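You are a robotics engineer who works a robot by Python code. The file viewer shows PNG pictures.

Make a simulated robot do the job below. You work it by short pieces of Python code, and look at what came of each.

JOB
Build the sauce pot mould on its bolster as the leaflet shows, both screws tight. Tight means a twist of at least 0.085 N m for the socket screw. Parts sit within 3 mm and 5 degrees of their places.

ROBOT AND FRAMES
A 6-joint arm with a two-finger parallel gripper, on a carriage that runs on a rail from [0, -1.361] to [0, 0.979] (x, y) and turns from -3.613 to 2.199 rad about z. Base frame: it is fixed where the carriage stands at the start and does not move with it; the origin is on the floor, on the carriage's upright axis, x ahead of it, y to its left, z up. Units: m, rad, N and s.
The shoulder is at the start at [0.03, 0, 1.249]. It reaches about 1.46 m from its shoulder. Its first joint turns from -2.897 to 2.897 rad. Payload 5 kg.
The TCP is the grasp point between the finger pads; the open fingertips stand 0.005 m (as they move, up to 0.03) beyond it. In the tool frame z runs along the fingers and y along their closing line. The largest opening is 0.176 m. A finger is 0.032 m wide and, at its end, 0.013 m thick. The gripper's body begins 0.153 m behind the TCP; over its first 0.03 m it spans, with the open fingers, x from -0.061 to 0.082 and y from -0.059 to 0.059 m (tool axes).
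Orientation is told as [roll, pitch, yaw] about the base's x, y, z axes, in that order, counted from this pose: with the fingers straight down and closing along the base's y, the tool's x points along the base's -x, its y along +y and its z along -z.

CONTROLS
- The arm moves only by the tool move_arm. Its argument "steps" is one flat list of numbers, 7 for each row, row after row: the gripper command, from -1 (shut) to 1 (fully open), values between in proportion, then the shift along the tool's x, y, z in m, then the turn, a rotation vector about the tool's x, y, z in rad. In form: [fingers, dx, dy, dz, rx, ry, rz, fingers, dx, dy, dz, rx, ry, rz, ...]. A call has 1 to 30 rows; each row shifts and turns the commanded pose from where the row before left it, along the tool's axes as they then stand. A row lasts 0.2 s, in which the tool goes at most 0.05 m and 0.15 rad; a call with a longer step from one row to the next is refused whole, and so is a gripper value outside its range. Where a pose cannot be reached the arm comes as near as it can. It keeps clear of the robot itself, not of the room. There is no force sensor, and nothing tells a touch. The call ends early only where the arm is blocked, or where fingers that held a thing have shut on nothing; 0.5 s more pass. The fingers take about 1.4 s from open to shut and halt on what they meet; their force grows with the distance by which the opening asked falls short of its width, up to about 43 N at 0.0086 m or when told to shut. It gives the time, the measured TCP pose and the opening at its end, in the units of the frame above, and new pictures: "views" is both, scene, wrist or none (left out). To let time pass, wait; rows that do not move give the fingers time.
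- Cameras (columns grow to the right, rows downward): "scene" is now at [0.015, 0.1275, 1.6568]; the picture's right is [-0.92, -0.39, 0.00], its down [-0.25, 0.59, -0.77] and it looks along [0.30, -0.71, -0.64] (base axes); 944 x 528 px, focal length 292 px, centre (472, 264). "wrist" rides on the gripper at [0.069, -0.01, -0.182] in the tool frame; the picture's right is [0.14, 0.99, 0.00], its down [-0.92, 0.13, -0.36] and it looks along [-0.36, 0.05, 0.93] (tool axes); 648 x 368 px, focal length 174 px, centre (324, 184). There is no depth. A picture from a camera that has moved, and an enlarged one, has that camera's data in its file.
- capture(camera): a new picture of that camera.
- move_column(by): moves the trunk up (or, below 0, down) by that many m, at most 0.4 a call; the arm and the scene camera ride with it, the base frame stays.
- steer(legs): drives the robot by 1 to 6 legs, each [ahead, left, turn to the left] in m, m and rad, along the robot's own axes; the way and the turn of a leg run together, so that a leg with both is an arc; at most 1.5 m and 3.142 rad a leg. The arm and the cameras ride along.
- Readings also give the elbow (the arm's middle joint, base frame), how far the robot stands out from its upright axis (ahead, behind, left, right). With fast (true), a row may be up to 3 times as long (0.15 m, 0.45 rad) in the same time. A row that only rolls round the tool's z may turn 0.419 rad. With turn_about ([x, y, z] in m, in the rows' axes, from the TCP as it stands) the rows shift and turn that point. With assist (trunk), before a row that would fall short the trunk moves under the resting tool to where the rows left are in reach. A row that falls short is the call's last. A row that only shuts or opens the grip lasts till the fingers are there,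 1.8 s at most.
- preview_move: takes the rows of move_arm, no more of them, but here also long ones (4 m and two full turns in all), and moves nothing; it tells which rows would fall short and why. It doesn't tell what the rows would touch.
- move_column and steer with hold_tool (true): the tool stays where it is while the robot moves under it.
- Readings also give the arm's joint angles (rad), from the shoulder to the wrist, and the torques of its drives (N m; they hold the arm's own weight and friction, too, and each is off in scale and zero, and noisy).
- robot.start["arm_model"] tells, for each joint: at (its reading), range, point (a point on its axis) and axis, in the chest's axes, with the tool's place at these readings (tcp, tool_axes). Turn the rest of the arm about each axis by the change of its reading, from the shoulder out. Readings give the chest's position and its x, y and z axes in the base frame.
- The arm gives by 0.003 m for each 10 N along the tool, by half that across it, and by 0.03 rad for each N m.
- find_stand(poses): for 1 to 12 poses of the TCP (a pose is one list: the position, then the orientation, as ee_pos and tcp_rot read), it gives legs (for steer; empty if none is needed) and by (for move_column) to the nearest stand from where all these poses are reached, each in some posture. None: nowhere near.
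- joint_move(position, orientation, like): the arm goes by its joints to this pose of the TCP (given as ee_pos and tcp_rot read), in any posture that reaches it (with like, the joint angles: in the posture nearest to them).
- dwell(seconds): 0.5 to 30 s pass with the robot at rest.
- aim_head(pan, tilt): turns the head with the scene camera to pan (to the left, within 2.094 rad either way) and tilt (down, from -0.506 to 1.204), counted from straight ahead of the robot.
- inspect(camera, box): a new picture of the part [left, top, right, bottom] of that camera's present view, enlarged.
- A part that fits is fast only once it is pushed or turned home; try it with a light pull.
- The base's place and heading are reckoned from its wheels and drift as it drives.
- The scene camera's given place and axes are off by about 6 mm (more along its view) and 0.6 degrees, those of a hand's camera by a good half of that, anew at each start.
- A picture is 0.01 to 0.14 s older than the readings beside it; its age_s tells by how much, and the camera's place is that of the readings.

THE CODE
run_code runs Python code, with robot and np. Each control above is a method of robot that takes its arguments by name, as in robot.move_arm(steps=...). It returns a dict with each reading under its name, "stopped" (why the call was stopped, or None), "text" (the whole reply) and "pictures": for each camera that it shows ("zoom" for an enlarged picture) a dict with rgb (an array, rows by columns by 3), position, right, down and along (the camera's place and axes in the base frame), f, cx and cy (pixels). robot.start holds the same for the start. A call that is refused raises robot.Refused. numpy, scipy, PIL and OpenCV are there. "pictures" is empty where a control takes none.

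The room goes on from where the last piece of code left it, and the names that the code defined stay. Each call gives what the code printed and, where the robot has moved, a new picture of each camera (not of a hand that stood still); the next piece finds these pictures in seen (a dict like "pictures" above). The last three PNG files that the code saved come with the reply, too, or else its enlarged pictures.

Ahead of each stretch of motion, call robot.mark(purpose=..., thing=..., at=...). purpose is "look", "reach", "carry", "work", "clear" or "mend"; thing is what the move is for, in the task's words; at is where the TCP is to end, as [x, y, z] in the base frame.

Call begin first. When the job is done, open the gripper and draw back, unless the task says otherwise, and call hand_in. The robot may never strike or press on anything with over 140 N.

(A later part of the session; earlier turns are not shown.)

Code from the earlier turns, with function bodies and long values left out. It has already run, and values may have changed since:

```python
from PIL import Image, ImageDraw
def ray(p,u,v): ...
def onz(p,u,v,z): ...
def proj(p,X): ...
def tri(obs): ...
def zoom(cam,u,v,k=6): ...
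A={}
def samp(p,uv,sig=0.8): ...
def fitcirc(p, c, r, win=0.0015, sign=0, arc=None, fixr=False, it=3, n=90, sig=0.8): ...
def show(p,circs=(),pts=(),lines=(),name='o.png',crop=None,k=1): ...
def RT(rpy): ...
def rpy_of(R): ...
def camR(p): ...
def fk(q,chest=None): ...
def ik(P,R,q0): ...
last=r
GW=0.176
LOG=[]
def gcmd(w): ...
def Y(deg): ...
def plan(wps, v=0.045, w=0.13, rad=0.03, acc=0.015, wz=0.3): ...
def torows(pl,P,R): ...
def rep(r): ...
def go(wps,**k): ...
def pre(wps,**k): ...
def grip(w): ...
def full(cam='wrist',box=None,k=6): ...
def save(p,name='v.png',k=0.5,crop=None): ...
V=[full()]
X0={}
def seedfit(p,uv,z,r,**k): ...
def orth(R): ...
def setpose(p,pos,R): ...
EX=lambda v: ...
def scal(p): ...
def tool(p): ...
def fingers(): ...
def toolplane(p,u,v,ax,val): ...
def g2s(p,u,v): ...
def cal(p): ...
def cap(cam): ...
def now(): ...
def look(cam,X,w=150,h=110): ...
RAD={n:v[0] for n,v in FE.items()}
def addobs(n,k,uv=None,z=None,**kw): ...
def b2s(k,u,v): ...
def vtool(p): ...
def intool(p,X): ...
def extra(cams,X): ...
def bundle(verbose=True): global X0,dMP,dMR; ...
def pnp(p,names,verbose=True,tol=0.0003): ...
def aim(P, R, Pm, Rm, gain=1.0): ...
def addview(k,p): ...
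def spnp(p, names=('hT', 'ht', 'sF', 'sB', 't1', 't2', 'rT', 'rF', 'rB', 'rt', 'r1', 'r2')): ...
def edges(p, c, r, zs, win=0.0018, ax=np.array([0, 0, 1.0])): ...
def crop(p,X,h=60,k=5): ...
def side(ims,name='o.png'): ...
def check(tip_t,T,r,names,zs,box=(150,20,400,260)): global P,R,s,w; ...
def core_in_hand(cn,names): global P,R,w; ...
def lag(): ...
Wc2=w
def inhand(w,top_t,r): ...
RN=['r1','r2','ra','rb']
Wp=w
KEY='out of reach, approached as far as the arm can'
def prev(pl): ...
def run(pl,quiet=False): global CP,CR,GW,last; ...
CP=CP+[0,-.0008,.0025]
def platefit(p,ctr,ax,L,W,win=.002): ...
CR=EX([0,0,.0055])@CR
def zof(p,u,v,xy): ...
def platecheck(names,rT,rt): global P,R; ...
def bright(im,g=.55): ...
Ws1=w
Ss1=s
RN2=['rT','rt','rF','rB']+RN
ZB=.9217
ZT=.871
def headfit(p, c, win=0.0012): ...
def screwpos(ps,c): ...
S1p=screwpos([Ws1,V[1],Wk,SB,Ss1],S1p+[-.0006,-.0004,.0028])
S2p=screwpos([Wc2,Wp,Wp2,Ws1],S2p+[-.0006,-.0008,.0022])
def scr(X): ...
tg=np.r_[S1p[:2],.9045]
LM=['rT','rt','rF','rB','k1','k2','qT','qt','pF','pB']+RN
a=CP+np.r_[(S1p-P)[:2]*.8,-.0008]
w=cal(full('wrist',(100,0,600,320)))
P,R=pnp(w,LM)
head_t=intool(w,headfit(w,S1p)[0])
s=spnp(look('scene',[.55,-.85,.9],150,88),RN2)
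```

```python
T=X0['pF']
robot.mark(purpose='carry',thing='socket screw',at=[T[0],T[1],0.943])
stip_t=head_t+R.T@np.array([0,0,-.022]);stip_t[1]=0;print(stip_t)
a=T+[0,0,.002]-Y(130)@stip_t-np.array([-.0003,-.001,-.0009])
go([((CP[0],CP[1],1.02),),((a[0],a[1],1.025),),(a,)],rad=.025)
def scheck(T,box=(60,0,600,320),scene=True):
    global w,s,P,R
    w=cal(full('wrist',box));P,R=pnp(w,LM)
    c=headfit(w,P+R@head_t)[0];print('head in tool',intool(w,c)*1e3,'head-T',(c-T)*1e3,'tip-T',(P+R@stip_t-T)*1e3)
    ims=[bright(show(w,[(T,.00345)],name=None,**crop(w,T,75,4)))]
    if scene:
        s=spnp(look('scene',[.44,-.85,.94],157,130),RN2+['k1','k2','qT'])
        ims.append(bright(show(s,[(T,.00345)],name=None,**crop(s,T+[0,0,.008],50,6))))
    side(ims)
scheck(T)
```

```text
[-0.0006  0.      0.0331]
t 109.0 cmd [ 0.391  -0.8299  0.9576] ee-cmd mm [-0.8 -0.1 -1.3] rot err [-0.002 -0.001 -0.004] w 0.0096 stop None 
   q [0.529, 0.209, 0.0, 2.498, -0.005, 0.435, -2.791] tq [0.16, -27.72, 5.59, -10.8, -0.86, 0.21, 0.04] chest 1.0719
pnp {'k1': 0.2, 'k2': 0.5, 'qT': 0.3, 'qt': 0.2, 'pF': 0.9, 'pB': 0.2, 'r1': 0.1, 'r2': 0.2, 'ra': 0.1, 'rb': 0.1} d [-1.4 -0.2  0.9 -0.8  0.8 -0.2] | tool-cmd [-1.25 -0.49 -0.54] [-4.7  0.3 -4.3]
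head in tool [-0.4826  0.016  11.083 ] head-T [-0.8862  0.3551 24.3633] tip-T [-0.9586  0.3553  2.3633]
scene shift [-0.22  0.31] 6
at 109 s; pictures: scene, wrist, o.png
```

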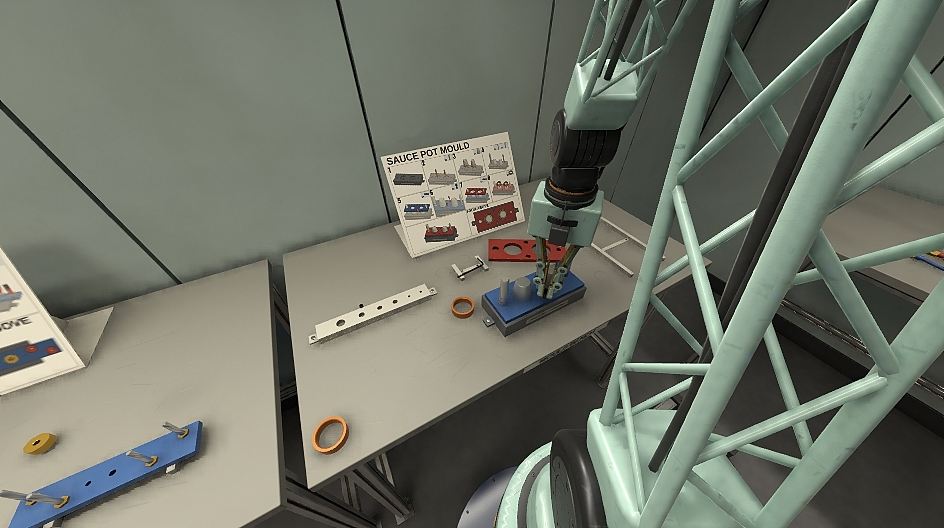

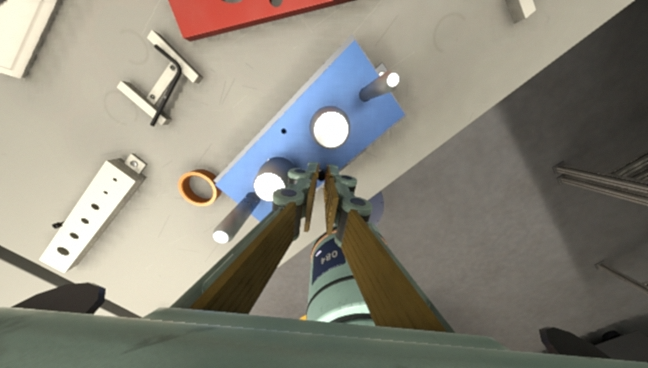

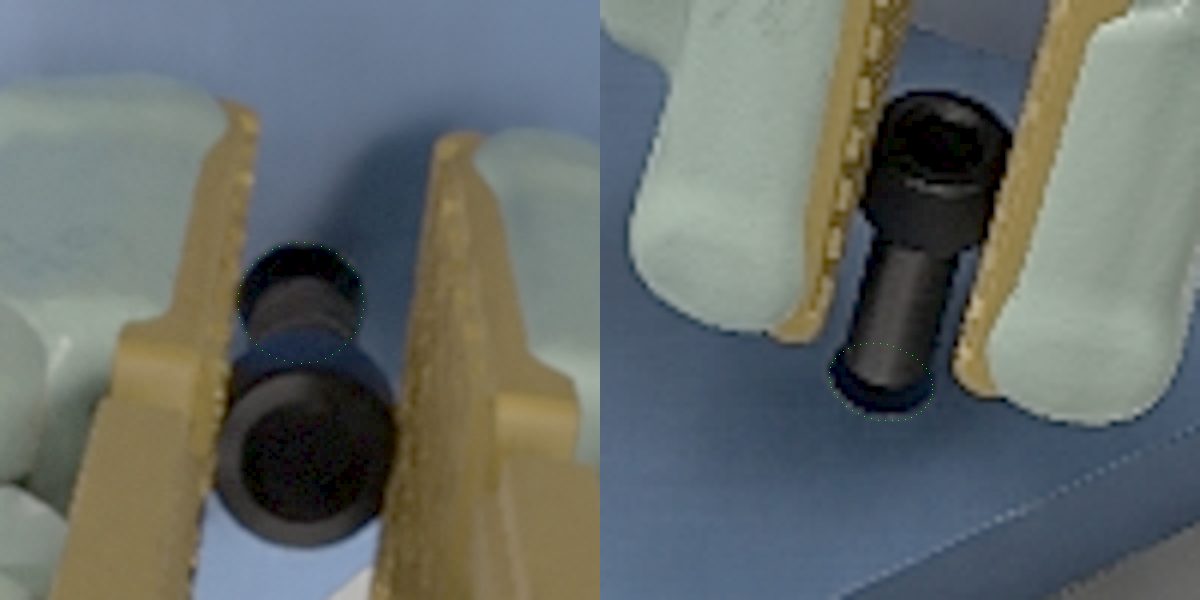

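```python
a=CP+[.001,-.0004,-.0012]
z0=CP[2]
run([(a,CR,0)]+[(np.r_[a[:2],z0-dz],CR,0) for dz in (.003,.006,.010,.013,.0152)]);print(lag())
scheck(T)
save(s,'g.png',1.3)
```

```text
t 110.3 cmd [ 0.392  -0.8303  0.9424] ee-cmd mm [ 0.4 -1.2  1.6] rot err [-0.004 -0.001 -0.005] w 0.0096 stop None 
   q [0.527, 0.234, 0.0, 2.51, -0.007, 0.393, -2.789] tq [-0.07, -27.45, 6.4, -10.02, -0.79, -0.18, -0.1] chest 1.0719
0.0007320720595274111
pnp {'k1': 0.5, 'k2': 0.5, 'qT': 0.1, 'qt': 0.2, 'pB': 0.1, 'r1': 0.1, 'r2': 0.1, 'ra': 0.0, 'rb': 0.1} d [ 0.7  0.2  0.9  0.2 -0.5 -0.3] | tool-cmd [-1.16 -0.69  0.71] [-6.  -2.4 -5. ]
head in tool [-0.5317 -0.0609 11.0826] head-T [ 0.2642 -0.1665 10.4059] tip-T [  0.2239  -0.2835 -11.5941]
scene shift [-0.12  0.2 ] 5
at 110 s; pictures: scene, wrist, o.png, g.png
```

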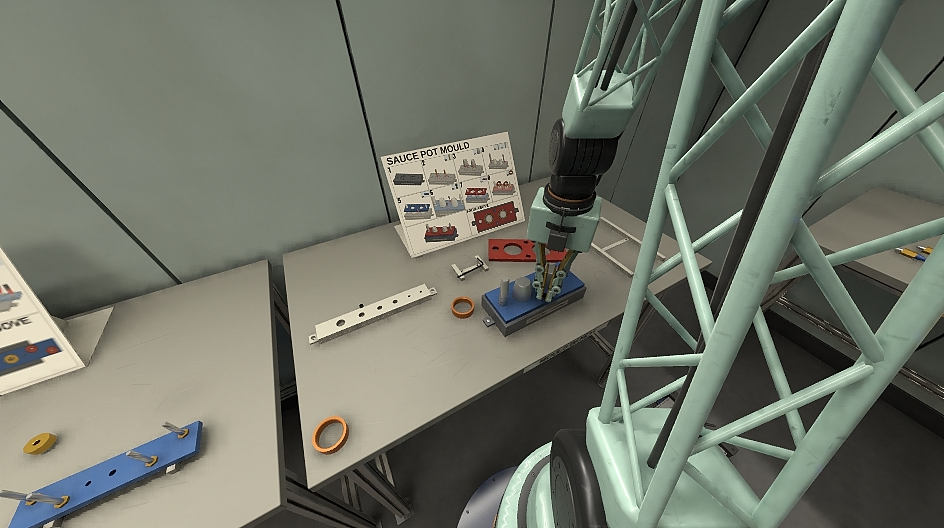

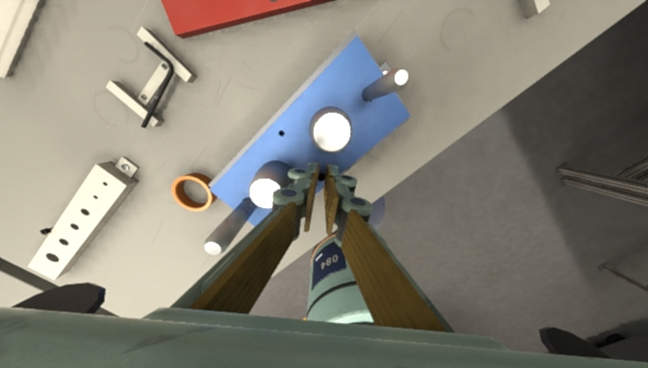

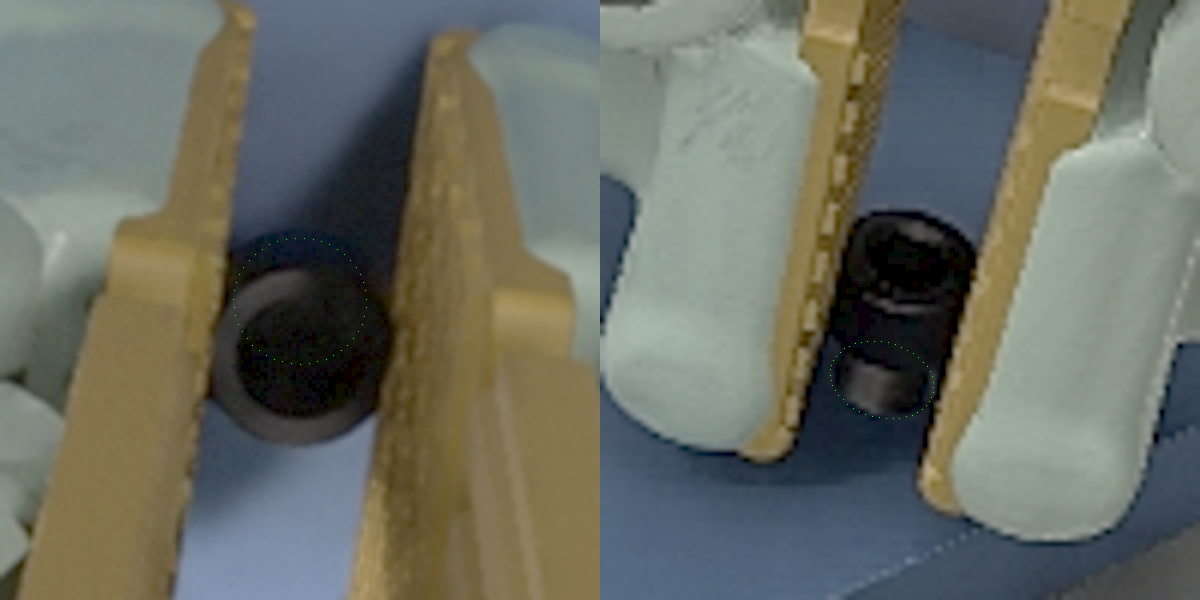

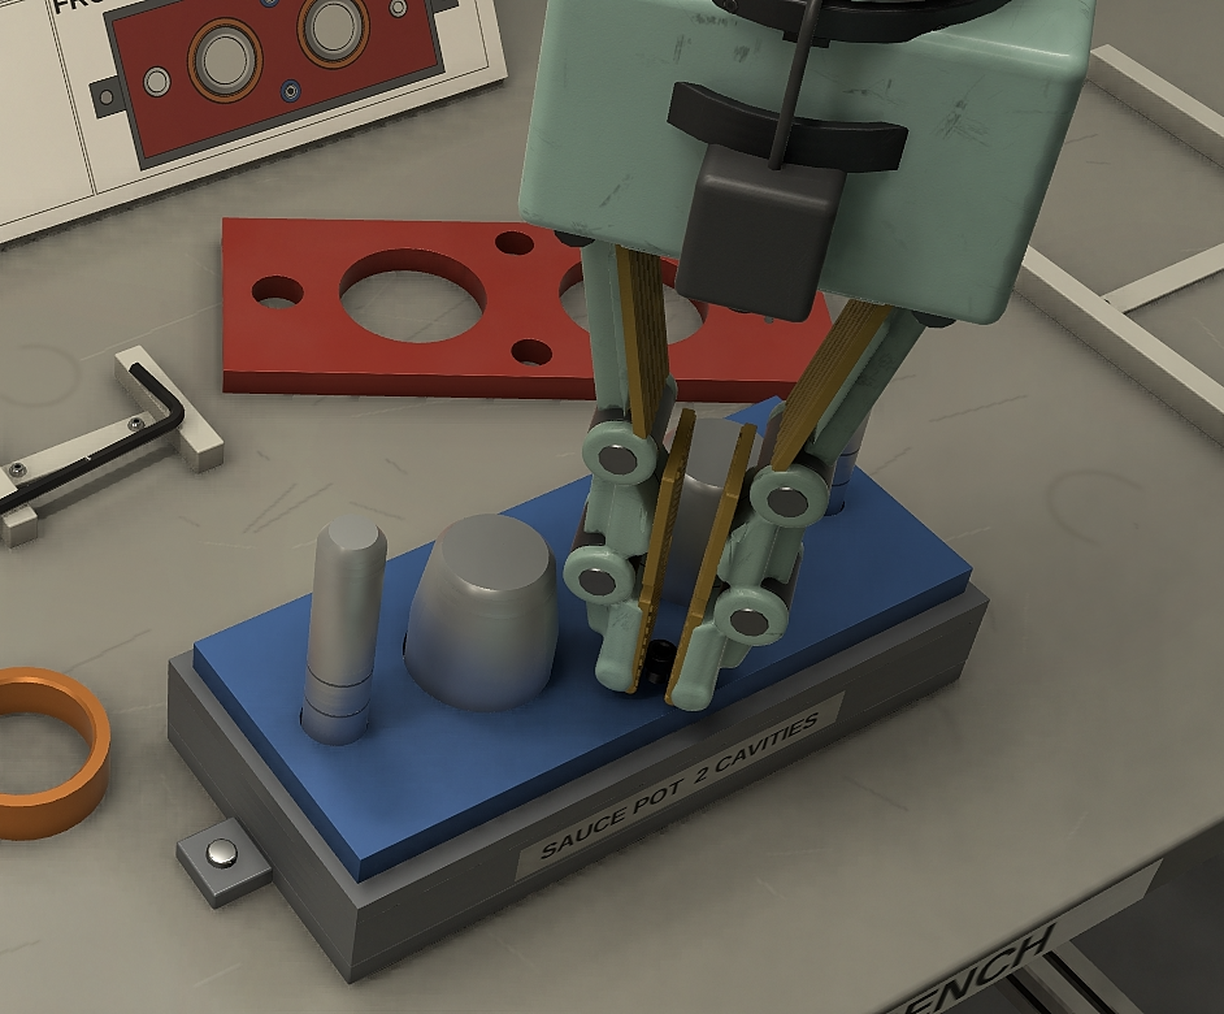

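```python
robot.mark(purpose='work',thing='socket screw',at=[T[0],T[1],0.941])
YAW=130.
def spin(to,ecc=(0,0),dz=0,step=.40,grip_w=None):
    # turn about the screw's axis (ecc: its place in the tool), feeding by dz
    global CP,CR,last,YAW
    tot=np.radians(YAW-to);n=max(2,int(np.ceil(abs(tot)/step))+1)
    wts=np.ones(n);wts[0]=wts[-1]=.5;wts/=wts.sum()
    e=np.array([ecc[0],ecc[1],0]);rows=[]
    for f_ in wts: rows+=[gcmd(GW),0,0,0,0,0,float(tot*f_)]
    kw=dict(turn_about=[float(x) for x in e]) if np.any(e) else {}
    tx=robot.preview_move(steps=rows,**kw)['text']
    if 'every row is in reach' not in tx: print(tx);raise RuntimeError('preview')
    r=robot.move_arm(steps=rows,**kw);last=r
    Rn=CR@EX([0,0,tot]);CP=CP+CR@e-Rn@e;CR=Rn;YAW=to
    LOG.append((CP,CR,r));rep(r)
    if r['stopped'] or KEY in r: print(r['text']);raise RuntimeError('stopped')
def cores():
    print('core shift',[np.round((fitcirc(s,X0[k],RAD[k],win=.001)[0]-X0[k])[:2]*1e3,2) for k in ('k1','k2')])
cores()
spin(116,ecc=(-.0005,0))
scheck(T);cores()
side([bright(show(s,name=None,**crop(s,[.41,-.803,.963],70,4)),.8),bright(show(w,name=None,**crop(w,[.41,-.803,.963],140,2)),.8)],'g.png')
```

```text
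core shift [array([ 0.39, -0.16]), array([ 0.53, -0.32])]
t 111.1 cmd [ 0.3918 -0.8304  0.9424] ee-cmd mm [ 0.6 -1.2  1.6] rot err [ 0.    -0.001  0.001] w 0.0096 stop None 
   q [0.529, 0.236, 0.0, 2.508, -0.003, 0.398, -2.555] tq [0.24, -25.74, 3.93, -9.7, -0.84, 0.03, -0.02] chest 1.0719
pnp {'rT': 0.3, 'rF': 0.3, 'k1': 0.3, 'k2': 0.4, 'qt': 0.2, 'pB': 0.1, 'r1': 0.1, 'r2': 0.1, 'ra': 0.1, 'rb': 0.1} d [-0.2  0.6 -0.6  1.6  1.9  6.8] | tool-cmd [-1.29 -0.48 -0.01] [-3.2  2.1  6.1]
head in tool [-0.5153  0.0465 11.083 ] head-T [-0.002  -0.0043  9.6852] tip-T [ -0.0446   0.0243 -12.3146]
scene shift [ 0.07 -0.07] 5
core shift [array([ 0.32, -0.15]), array([-0.07, -0.59])]
at 111 s; pictures: scene, wrist, o.png, g.png
```

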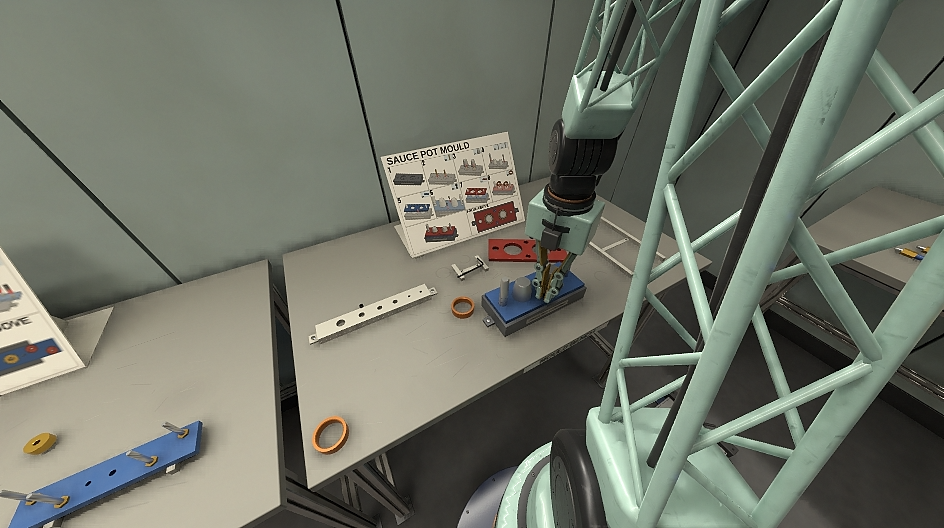

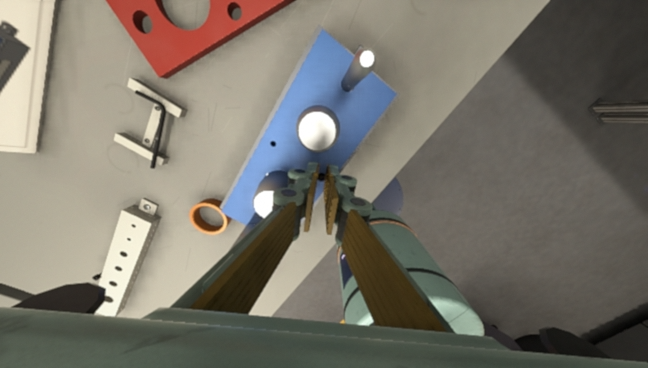

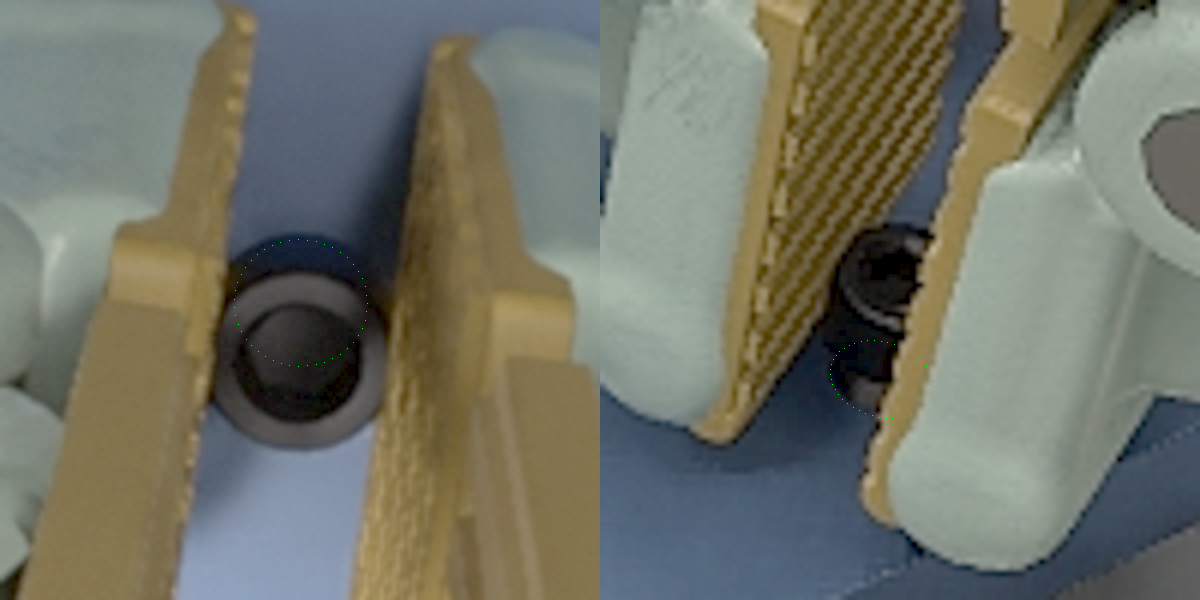

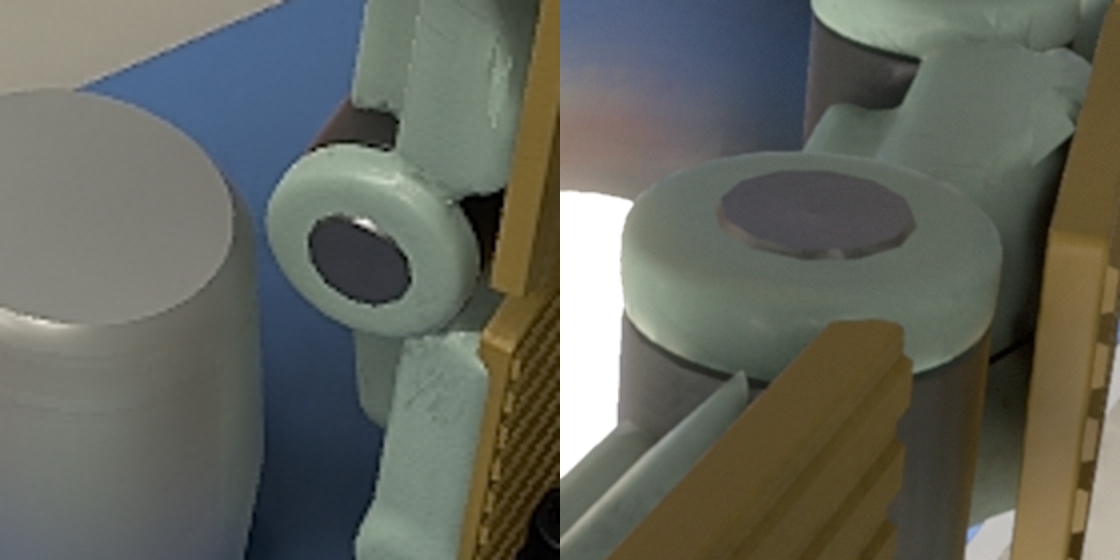

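```python
spin(-50,ecc=(-.0005,0))
scheck(T);cores()
```

```text
t 113.5 cmd [ 0.3913 -0.8296  0.9424] ee-cmd mm [ 0.8 -1.5  1.1] rot err [ 0.002  0.003 -0.003] w 0.0096 stop None 
   q [0.529, 0.237, 0.0, 2.508, -0.002, 0.398, 0.346] tq [0.91, -28.36, 4.69, -9.38, -0.37, -0.03, -0.51] chest 1.0719
pnp {'rt': 0.3, 'rB': 0.2, 'k1': 0.3, 'qT': 0.4, 'qt': 0.0, 'r1': 0.3, 'r2': 0.0} d [-2.2 -1.6 -0.1  2.4 -6.6  3.1] | tool-cmd [-1.14 -1.01 -0.46] [ 5.5 -3.1 -1.5]
head in tool [-0.4876  0.0982 11.0834] head-T [ 0.3285 -0.3603  9.2386] tip-T [  0.396   -0.3905 -12.7611]
scene shift [-0.44  0.01] 5
core shift [array([ 0.48, -0.18]), array([ 0.59, -0.31])]
at 113 s; pictures: scene, wrist, o.png
```

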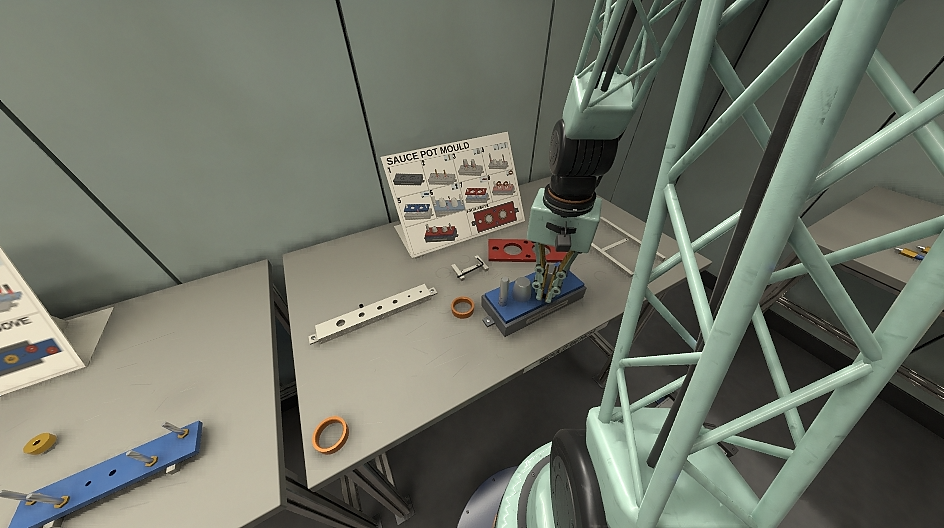

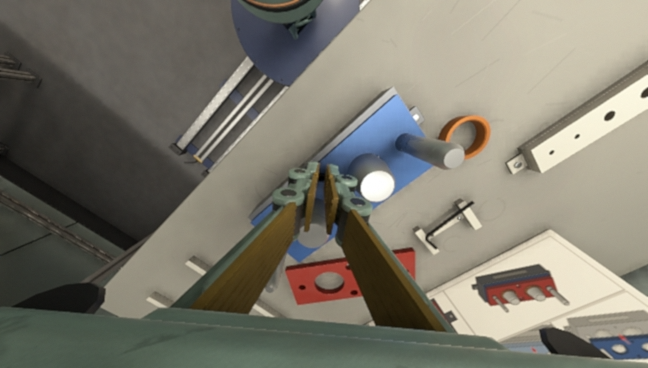

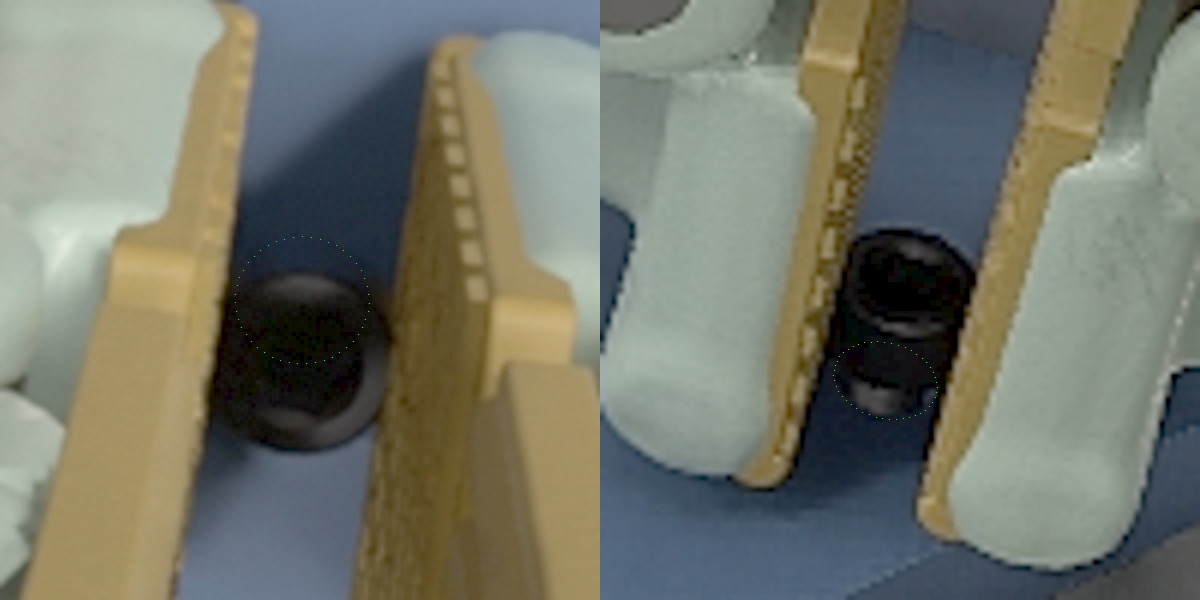

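```python
def rolls(tot,step=.41,first=.14,lastv=.14):
    sg=np.sign(tot);m=abs(tot)-first-lastv
    if m<=0: return [tot/2,tot/2]
    n=int(np.ceil(m/step));return [sg*first]+[sg*m/n]*n+[sg*lastv]
def raw(rows,ecc=None):
    global CP,CR,last,GW
    e=np.zeros(3) if ecc is None else np.array([ecc[0],ecc[1],0.])
    flat=[float(x) for r_ in rows for x in [gcmd(r_[0]),*r_[1:]]]
    kw=dict(turn_about=[float(x) for x in e]) if np.any(e) else {}
    tx=robot.preview_move(steps=flat,**kw)['text']
    if 'every row is in reach' not in tx: print(tx);raise RuntimeError('preview')
    r=robot.move_arm(steps=flat,**kw);last=r
    for r_ in rows:
        Q=CP+CR@e+CR@np.array(r_[1:4]);CR=CR@EX(r_[4:7]);CP=Q-CR@e;GW=r_[0]
    LOG.append((CP,CR,r));rep(r)
    if r['stopped'] or KEY in r: print(r['text']);raise RuntimeError('stopped')
def spin(to,ecc=None,feed=0,step=.41):
    global YAW
    a=rolls(np.radians(YAW-to),step);rows=[[GW,0,0,0,0,0,x] for x in a];rows[0][3]=feed
    raw(rows,ecc);YAW=to
spin(-200,ecc=(-.0005,0),feed=.001)
scheck(T);cores();print(last['text'].split('\n')[7])
```

```text
t 115.7 cmd [ 0.3921 -0.8301  0.9414] ee-cmd mm [-1.1 -0.6  0.4] rot err [ 0.001 -0.    -0.01 ] w 0.0096 stop None 
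   q [0.531, 0.239, 0.0, 2.508, 0.002, 0.394, 2.965] tq [-3.05, -28.32, 5.34, -10.35, -1.95, -0.65, 1.15] chest 1.0719
pnp {'k1': 0.1, 'k2': 0.3, 'qT': 0.2, 'qt': 0.2, 'pB': 0.3, 'r2': 0.3} d [ 1.5  2.4 -0.9 -5.8  8.5 13.2] | tool-cmd [-1.4  -0.56 -0.03] [-5.8  5.5  1.9]
head in tool [-0.3554  0.0355 11.0825] head-T [ 0.0286 -0.1847  8.6726] tip-T [ -0.3123  -0.1946 -13.3264]
scene shift [ 0.66 -0.04] 6
core shift [array([ 0.3 , -0.26]), array([ 0.59, -0.63])]
joints allow a turn about the tool's z of: [0.0, -5.934]
at 116 s; pictures: scene, wrist, o.png
```

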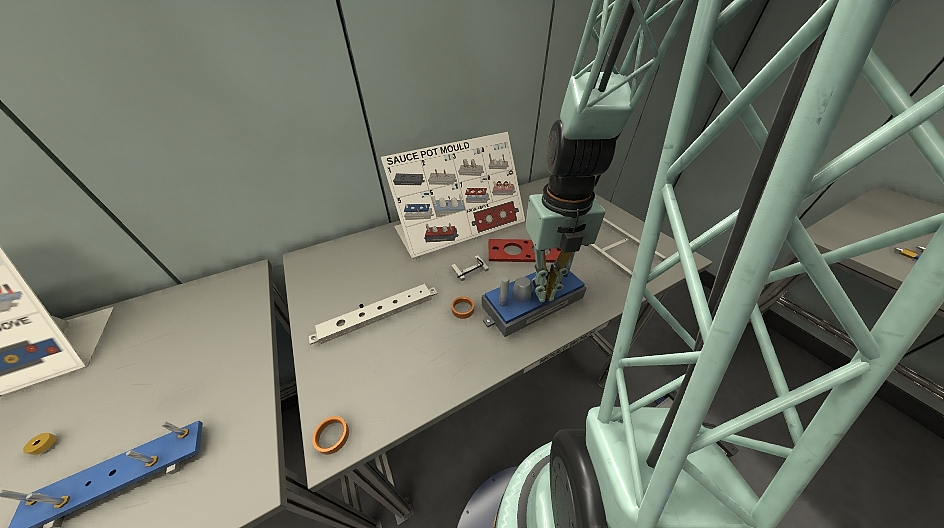

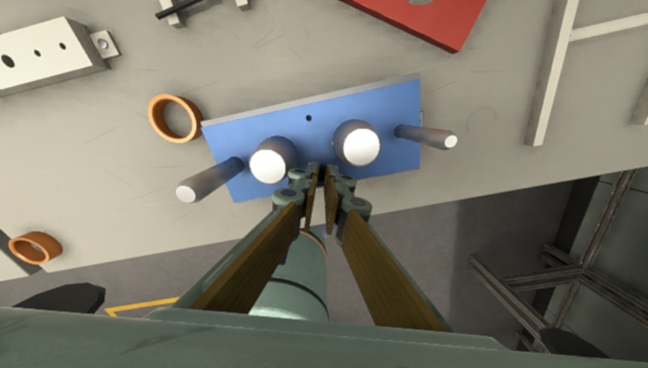

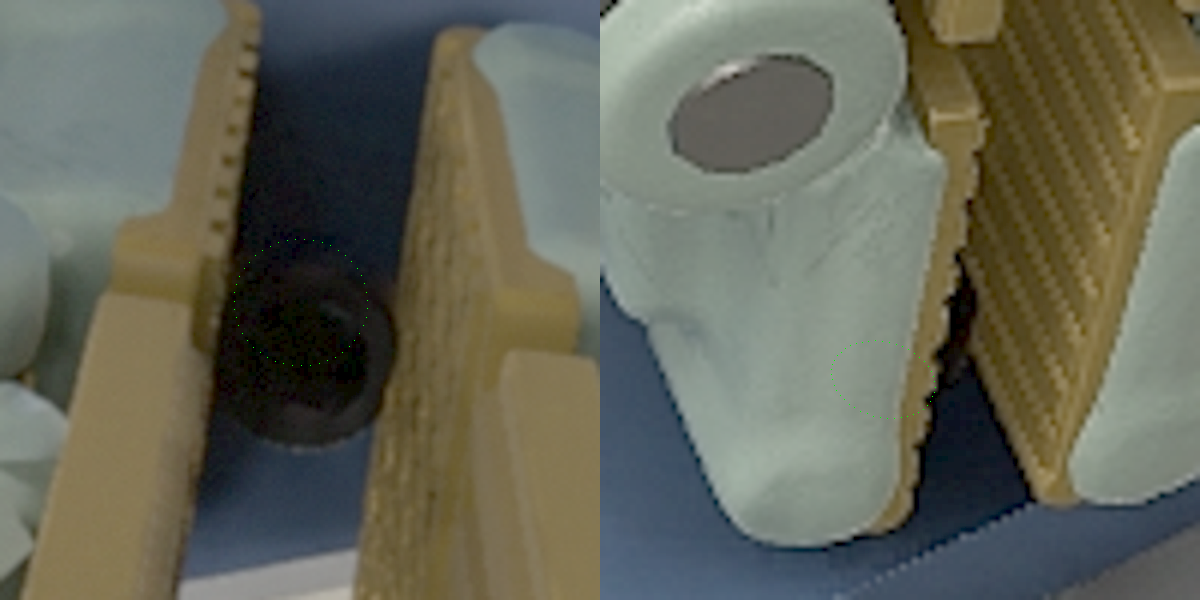

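```python
import time
def rect(p,c,R_=np.eye(3),h=.007,n=280):
    g=np.linspace(-h,h,n);X=c+g[None,:,None]*R_[:,0]-g[:,None,None]*R_[:,1]
    return samp(p,proj(p,X),.7)
def stretch(I):
    G=I.mean(-1);n=len(G);yy,xx=np.mgrid[:n,:n];m=np.hypot(yy-n/2,xx-n/2)<n*.3
    lo,hi=np.percentile(G[m],[1,99]);return Image.fromarray(np.clip((G-lo)/(hi-lo)*230,0,255).astype(np.uint8)).convert('RGB')
H_prev=stretch(rect(Ws1,S1p,vtool(Ws1)[1]@np.diag([1,-1,-1])))
scheck(T);cores()
side([H_prev,stretch(rect(w,P+R@head_t,R@np.diag([1,-1,-1])))],'g.png')
```

```text
pnp {'k1': 0.1, 'k2': 0.3, 'qT': 0.2, 'qt': 0.3, 'pB': 0.3, 'r2': 0.3} d [ 1.5  2.4 -0.9 -5.8  8.5 13.2] | tool-cmd [-1.4  -0.56 -0.03] [-5.8  5.4  1.9]
head in tool [-0.4158  0.0588 11.0828] head-T [-0.0369 -0.1878  8.6729] tip-T [ -0.3127  -0.1964 -13.3261]
scene shift [ 0.67 -0.03] 6
core shift [array([ 0.3 , -0.25]), array([ 0.61, -0.75])]
at 116 s; pictures: o.png, g.png
```

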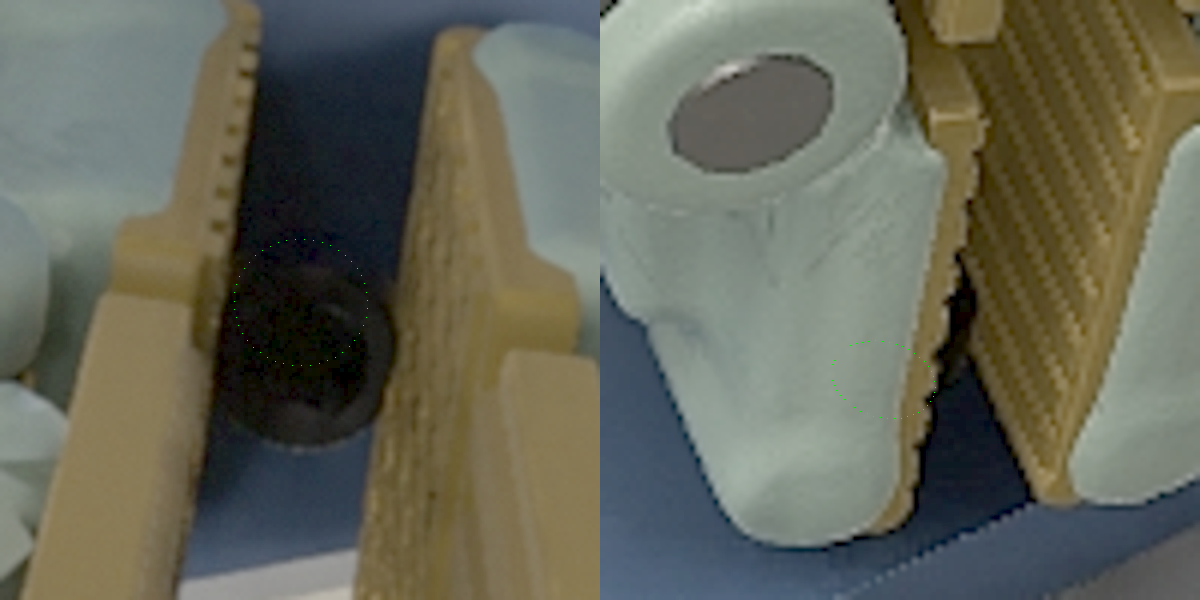

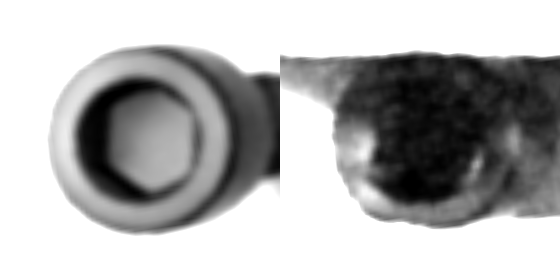

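```python
def rewind(to,target,w_open=.0132,lift=.008):
    global YAW
    a=rolls(np.radians(YAW-to));rows=[[w_open,0,0,0,0,0,0]]+[[w_open,0,0,0,0,0,x] for x in a]
    d=np.array(target)-CP;up=np.r_[d[:2],lift]
    rows[1][1:4]=list(CR.T@up)
    Rl=CR@EX([0,0,sum(a[:-1])]);rows[-1][1:4]=list(Rl.T@(d-up))
    rows.append([w_open,0,0,0,0,0,0])
    raw(rows);YAW=to
def spin(to,ecc=None,feed=0,step=.41):
    global YAW
    a=rolls(np.radians(YAW-to),step)+[0];rows=[[GW,0,0,0,0,0,x] for x in a];rows[0][3]=feed
    raw(rows,ecc);YAW=to
def headnow(T,zg,scene=True):
    # head's place: on the thread's axis, height from the two cameras
    global w,s,P,R,head_t
    w=cal(full('wrist',(60,0,600,320)));P,R=pnp(w,[n for n in LM if n not in SKIP])
    c0=np.r_[T[:2],ZB+zg];c,rr,e,_=headfit(w,c0);ims=[bright(show(w,[(c,.0049)],name=None,**crop(w,c0,75,4)))]
    print('wrist: head-axis',((c-c0)*1e3).round(2),'r%.2f e%.2f'%(rr*1e3,e*1e3),'axis in tool',(intool(w,c0)*1e3).round(2),'head in tool',(intool(w,c)*1e3).round(2))
    if scene:
        s=spnp(look('scene',[.44,-.85,.94],157,130),RN2+['k1','k2','qT'])
        c2,rr,e,_=headfit(s,c0);print('scene: rim height',round((zof(s,*proj(s,c2),T)[2]-ZB)*1e3,2),'r%.2f e%.2f'%(rr*1e3,e*1e3))
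        ims.append(bright(show(s,[(c2,.0049)],name=None,**crop(s,c0,50,6))))
    ims.append(stretch(rect(w,c)));side(ims);head_t=intool(w,c);return c
SKIP=['pF'];AX=X0['sF'].copy()
rewind(137,[.39175,-.83005,.943])
c=headnow(AX,.0086)
```

```text
t 120.6 cmd [ 0.3917 -0.83    0.943 ] ee-cmd mm [-1.   1.4 -0.7] rot err [-0.002  0.003 -0.   ] w 0.0137 stop None 
   q [0.529, 0.236, 0.0, 2.506, -0.002, 0.401, -2.92] tq [-0.89, -28.37, 5.82, -9.48, -0.63, 0.15, -0.16] chest 1.0719
pnp {'k1': 0.2, 'k2': 0.5, 'qT': 0.1, 'qt': 0.2, 'pB': 0.1, 'r1': 0.1, 'r2': 0.2, 'rb': 0.1} d [-0.3  1.7 -0.5 -0.2  1.   1.4] | tool-cmd [-1.01 -0.45 -0.82] [-2.3  1.4  1.1]
wrist: head-axis [-0.2   0.01  0.  ] r4.90 e0.02 axis in tool [ 0.03  0.17 11.88] head in tool [-0.12  0.3  11.88]
scene shift [-0.11 -0.34] 5
scene: rim height 9.06 r4.83 e0.06
at 121 s; pictures: scene, wrist, o.png
```

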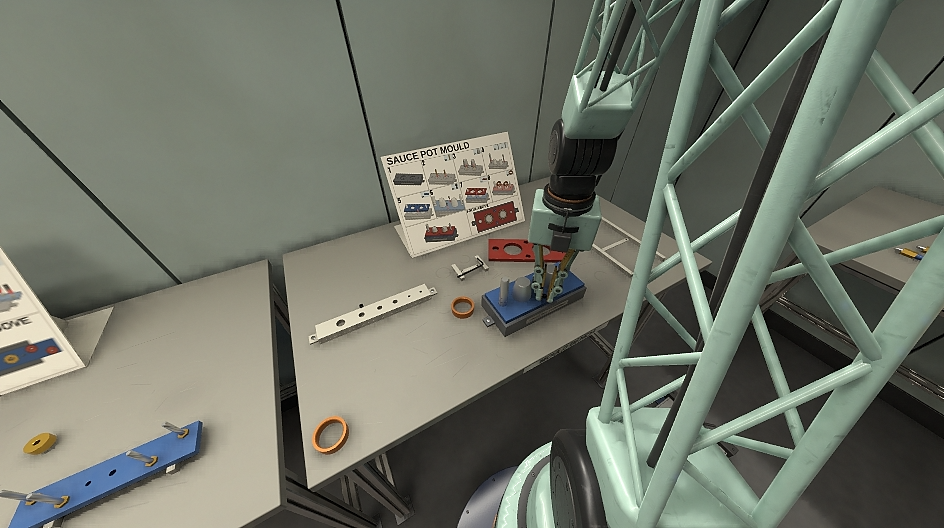

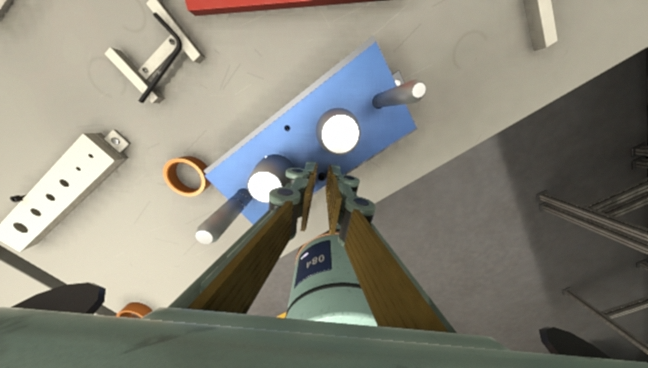

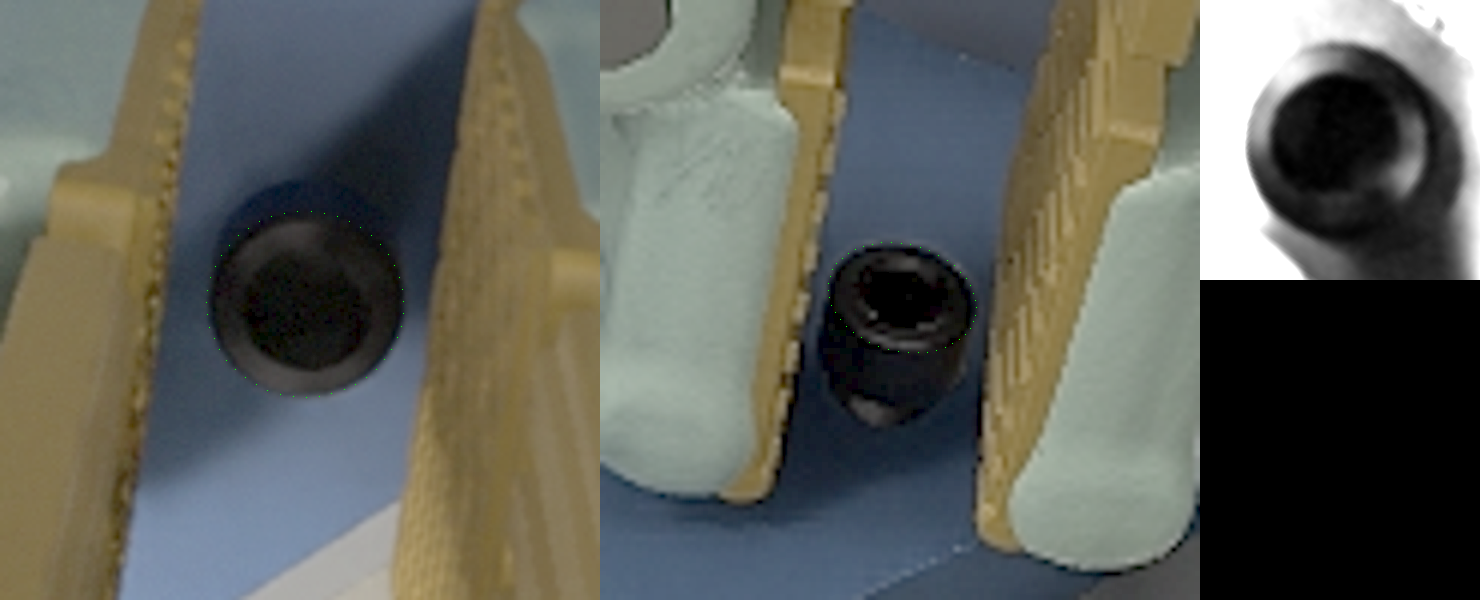

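```python
def stroke(to=-198,feed=.001,ecc=None):
    global YAW
    a=rolls(np.radians(YAW-to))+[0];rows=[[0,0,0,0,0,0,0]]+[[0,0,0,0,0,0,x] for x in a];rows[1][3]=feed
    raw(rows,ecc);YAW=to
stroke()
w=cal(full('wrist',(60,0,600,320)));P,R=pnp(w,[n for n in LM if n not in SKIP]);print('rim by hand',((P+R@head_t)[2]-ZB)*1e3)
rewind(137,[.39175,-.83005,.9425])
c=headnow(AX,.0077);cores()
```

```text
t 125.5 cmd [ 0.3917 -0.83    0.942 ] ee-cmd mm [-1.5 -0.9  0. ] rot err [-0.     0.003 -0.007] w 0.0088 stop None 
   q [0.527, 0.239, 0.0, 2.506, -0.009, 0.4, 2.939] tq [-2.56, -28.22, 5.43, -9.28, -0.12, 0.18, -0.16] chest 1.0719
pnp {'k1': 0.1, 'k2': 0.3, 'qT': 0.1, 'qt': 0.2, 'pB': 0.5, 'r2': 0.1} d [-0.2  1.1  0.2 -1.3  0.4  2.1] | tool-cmd [-1.25 -0.59 -0.39] [-3.4  3.  -3.5]
rim by hand 8.024058212826922
t 130.7 cmd [ 0.3917 -0.83    0.9425] ee-cmd mm [ 0.2 -1.   0.1] rot err [-0.003 -0.003 -0.   ] w 0.0134 stop None 
   q [0.529, 0.236, 0.0, 2.51, -0.003, 0.393, -2.922] tq [-0.35, -29.32, 4.26, -9.71, -0.81, -0.11, -0.28] chest 1.0719
pnp {'k1': 0.1, 'k2': 0.4, 'qT': 0.0, 'qt': 0.2, 'pB': 0.3, 'r1': 0.0, 'r2': 0.2, 'rb': 0.1} d [-1.   0.6  0.2 -1.3  0.8  2.2] | tool-cmd [-0.85 -0.69 -0.4 ] [-5.3 -3.5  3. ]
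wrist: head-axis [-0.2  -0.03  0.  ] r4.91 e0.04 axis in tool [-0.33  0.11 12.7 ] head in tool [-0.45  0.27 12.7 ]
scene shift [-0.07 -0.5 ] 5
scene: rim height 8.4 r4.72 e0.06
core shift [array([ 0.44, -0.21]), array([ 0.51, -0.43])]
at 131 s; pictures: scene, wrist, o.png
```

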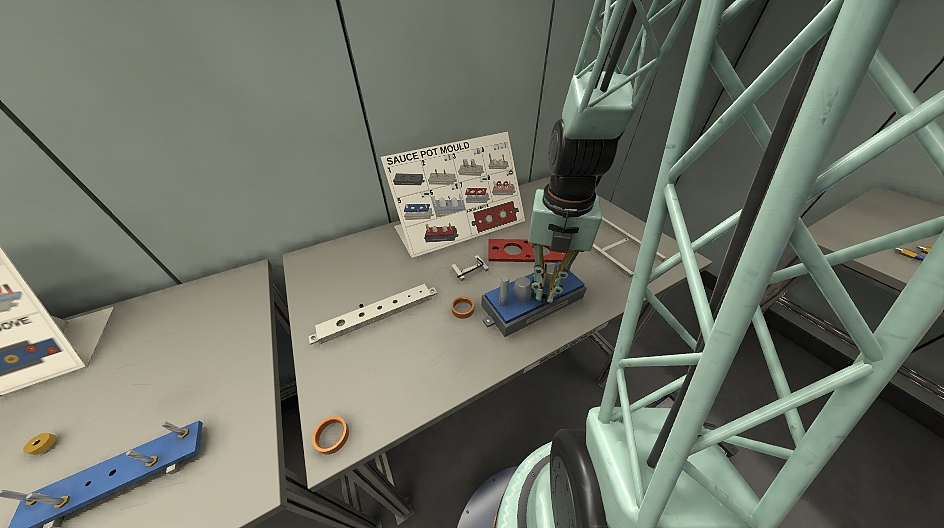

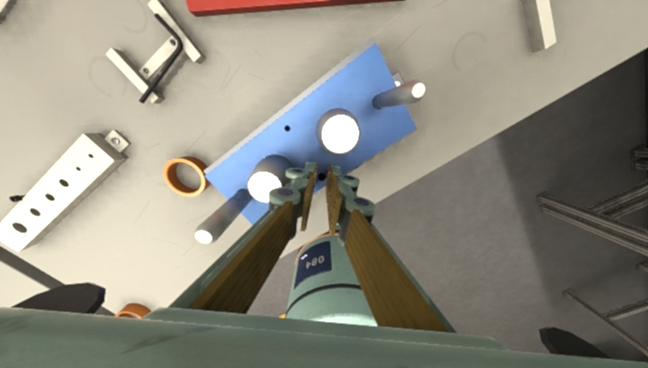

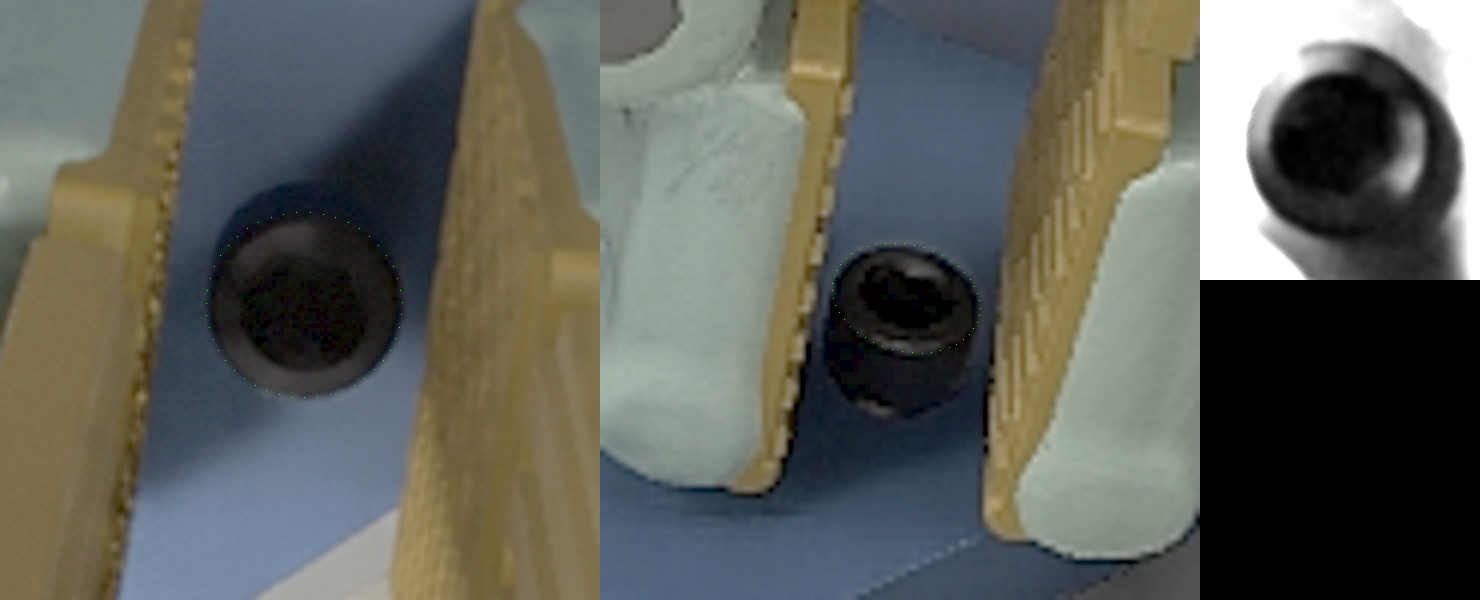

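```python
stroke(ecc=(-.0003,0))
w=cal(full('wrist',(60,0,600,320)));P,R=pnp(w,[n for n in LM if n not in SKIP]);print('rim by hand',((P+R@head_t)[2]-ZB)*1e3)
rewind(137,[.3915,-.83,.9416])
c=headnow(AX,.0069);cores()
print(np.mean([r_['joint torques'][6] for _,_,r_ in LOG[:55]]),np.std([r_['joint torques'][6] for _,_,r_ in LOG[:55]]))
```

```text
t 135.7 cmd [ 0.3918 -0.8299  0.9415] ee-cmd mm [ 0.9 -0.7  1. ] rot err [ 0.001 -0.    -0.001] w 0.0095 stop None 
   q [0.529, 0.239, 0.0, 2.51, -0.002, 0.393, 2.929] tq [-0.03, -27.89, 4.63, -8.83, -1.22, 0.18, 0.03] chest 1.0719
pnp {'k1': 0.0, 'k2': 0.3, 'qT': 0.1, 'qt': 0.2, 'pB': 0.6, 'r2': 0.2} d [-1.8  0.9  0.2 -3.7  0.8  0.9] | tool-cmd [-0.99 -0.79 -1.02] [-4.8 -0.3 -1.8]
rim by hand 6.083301064558233
t 140.9 cmd [ 0.3915 -0.83    0.9416] ee-cmd mm [-0.6 -2.2 -0.5] rot err [0.001 0.001 0.001] w 0.0131 stop None 
   q [0.531, 0.239, 0.0, 2.508, 0.0, 0.394, -2.925] tq [-0.15, -29.9, 5.32, -9.63, -0.71, 0.12, -0.16] chest 1.0719
pnp {'k1': 0.1, 'k2': 0.5, 'qT': 0.3, 'qt': 0.2, 'pB': 0.5, 'r1': 0.0, 'r2': 0.2, 'rb': 0.1} d [-0.3  0.6  0.7  0.1 -2.2  0.9] | tool-cmd [-0.85 -0.94 -0.28] [-1.7 -0.3  0.8]
wrist: head-axis [-0.29  0.01  0.  ] r4.84 e0.03 axis in tool [-0.22 -0.2  12.72] head in tool [-0.44 -0.01 12.72]
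scene shift [-0.2  -0.05] 5
scene: rim height 7.28 r4.83 e0.10
core shift [array([ 0.46, -0.22]), array([ 0.66, -0.2 ])]
-0.08981818181818181 0.19986805565027513
at 141 s; pictures: scene, wrist, o.png
```

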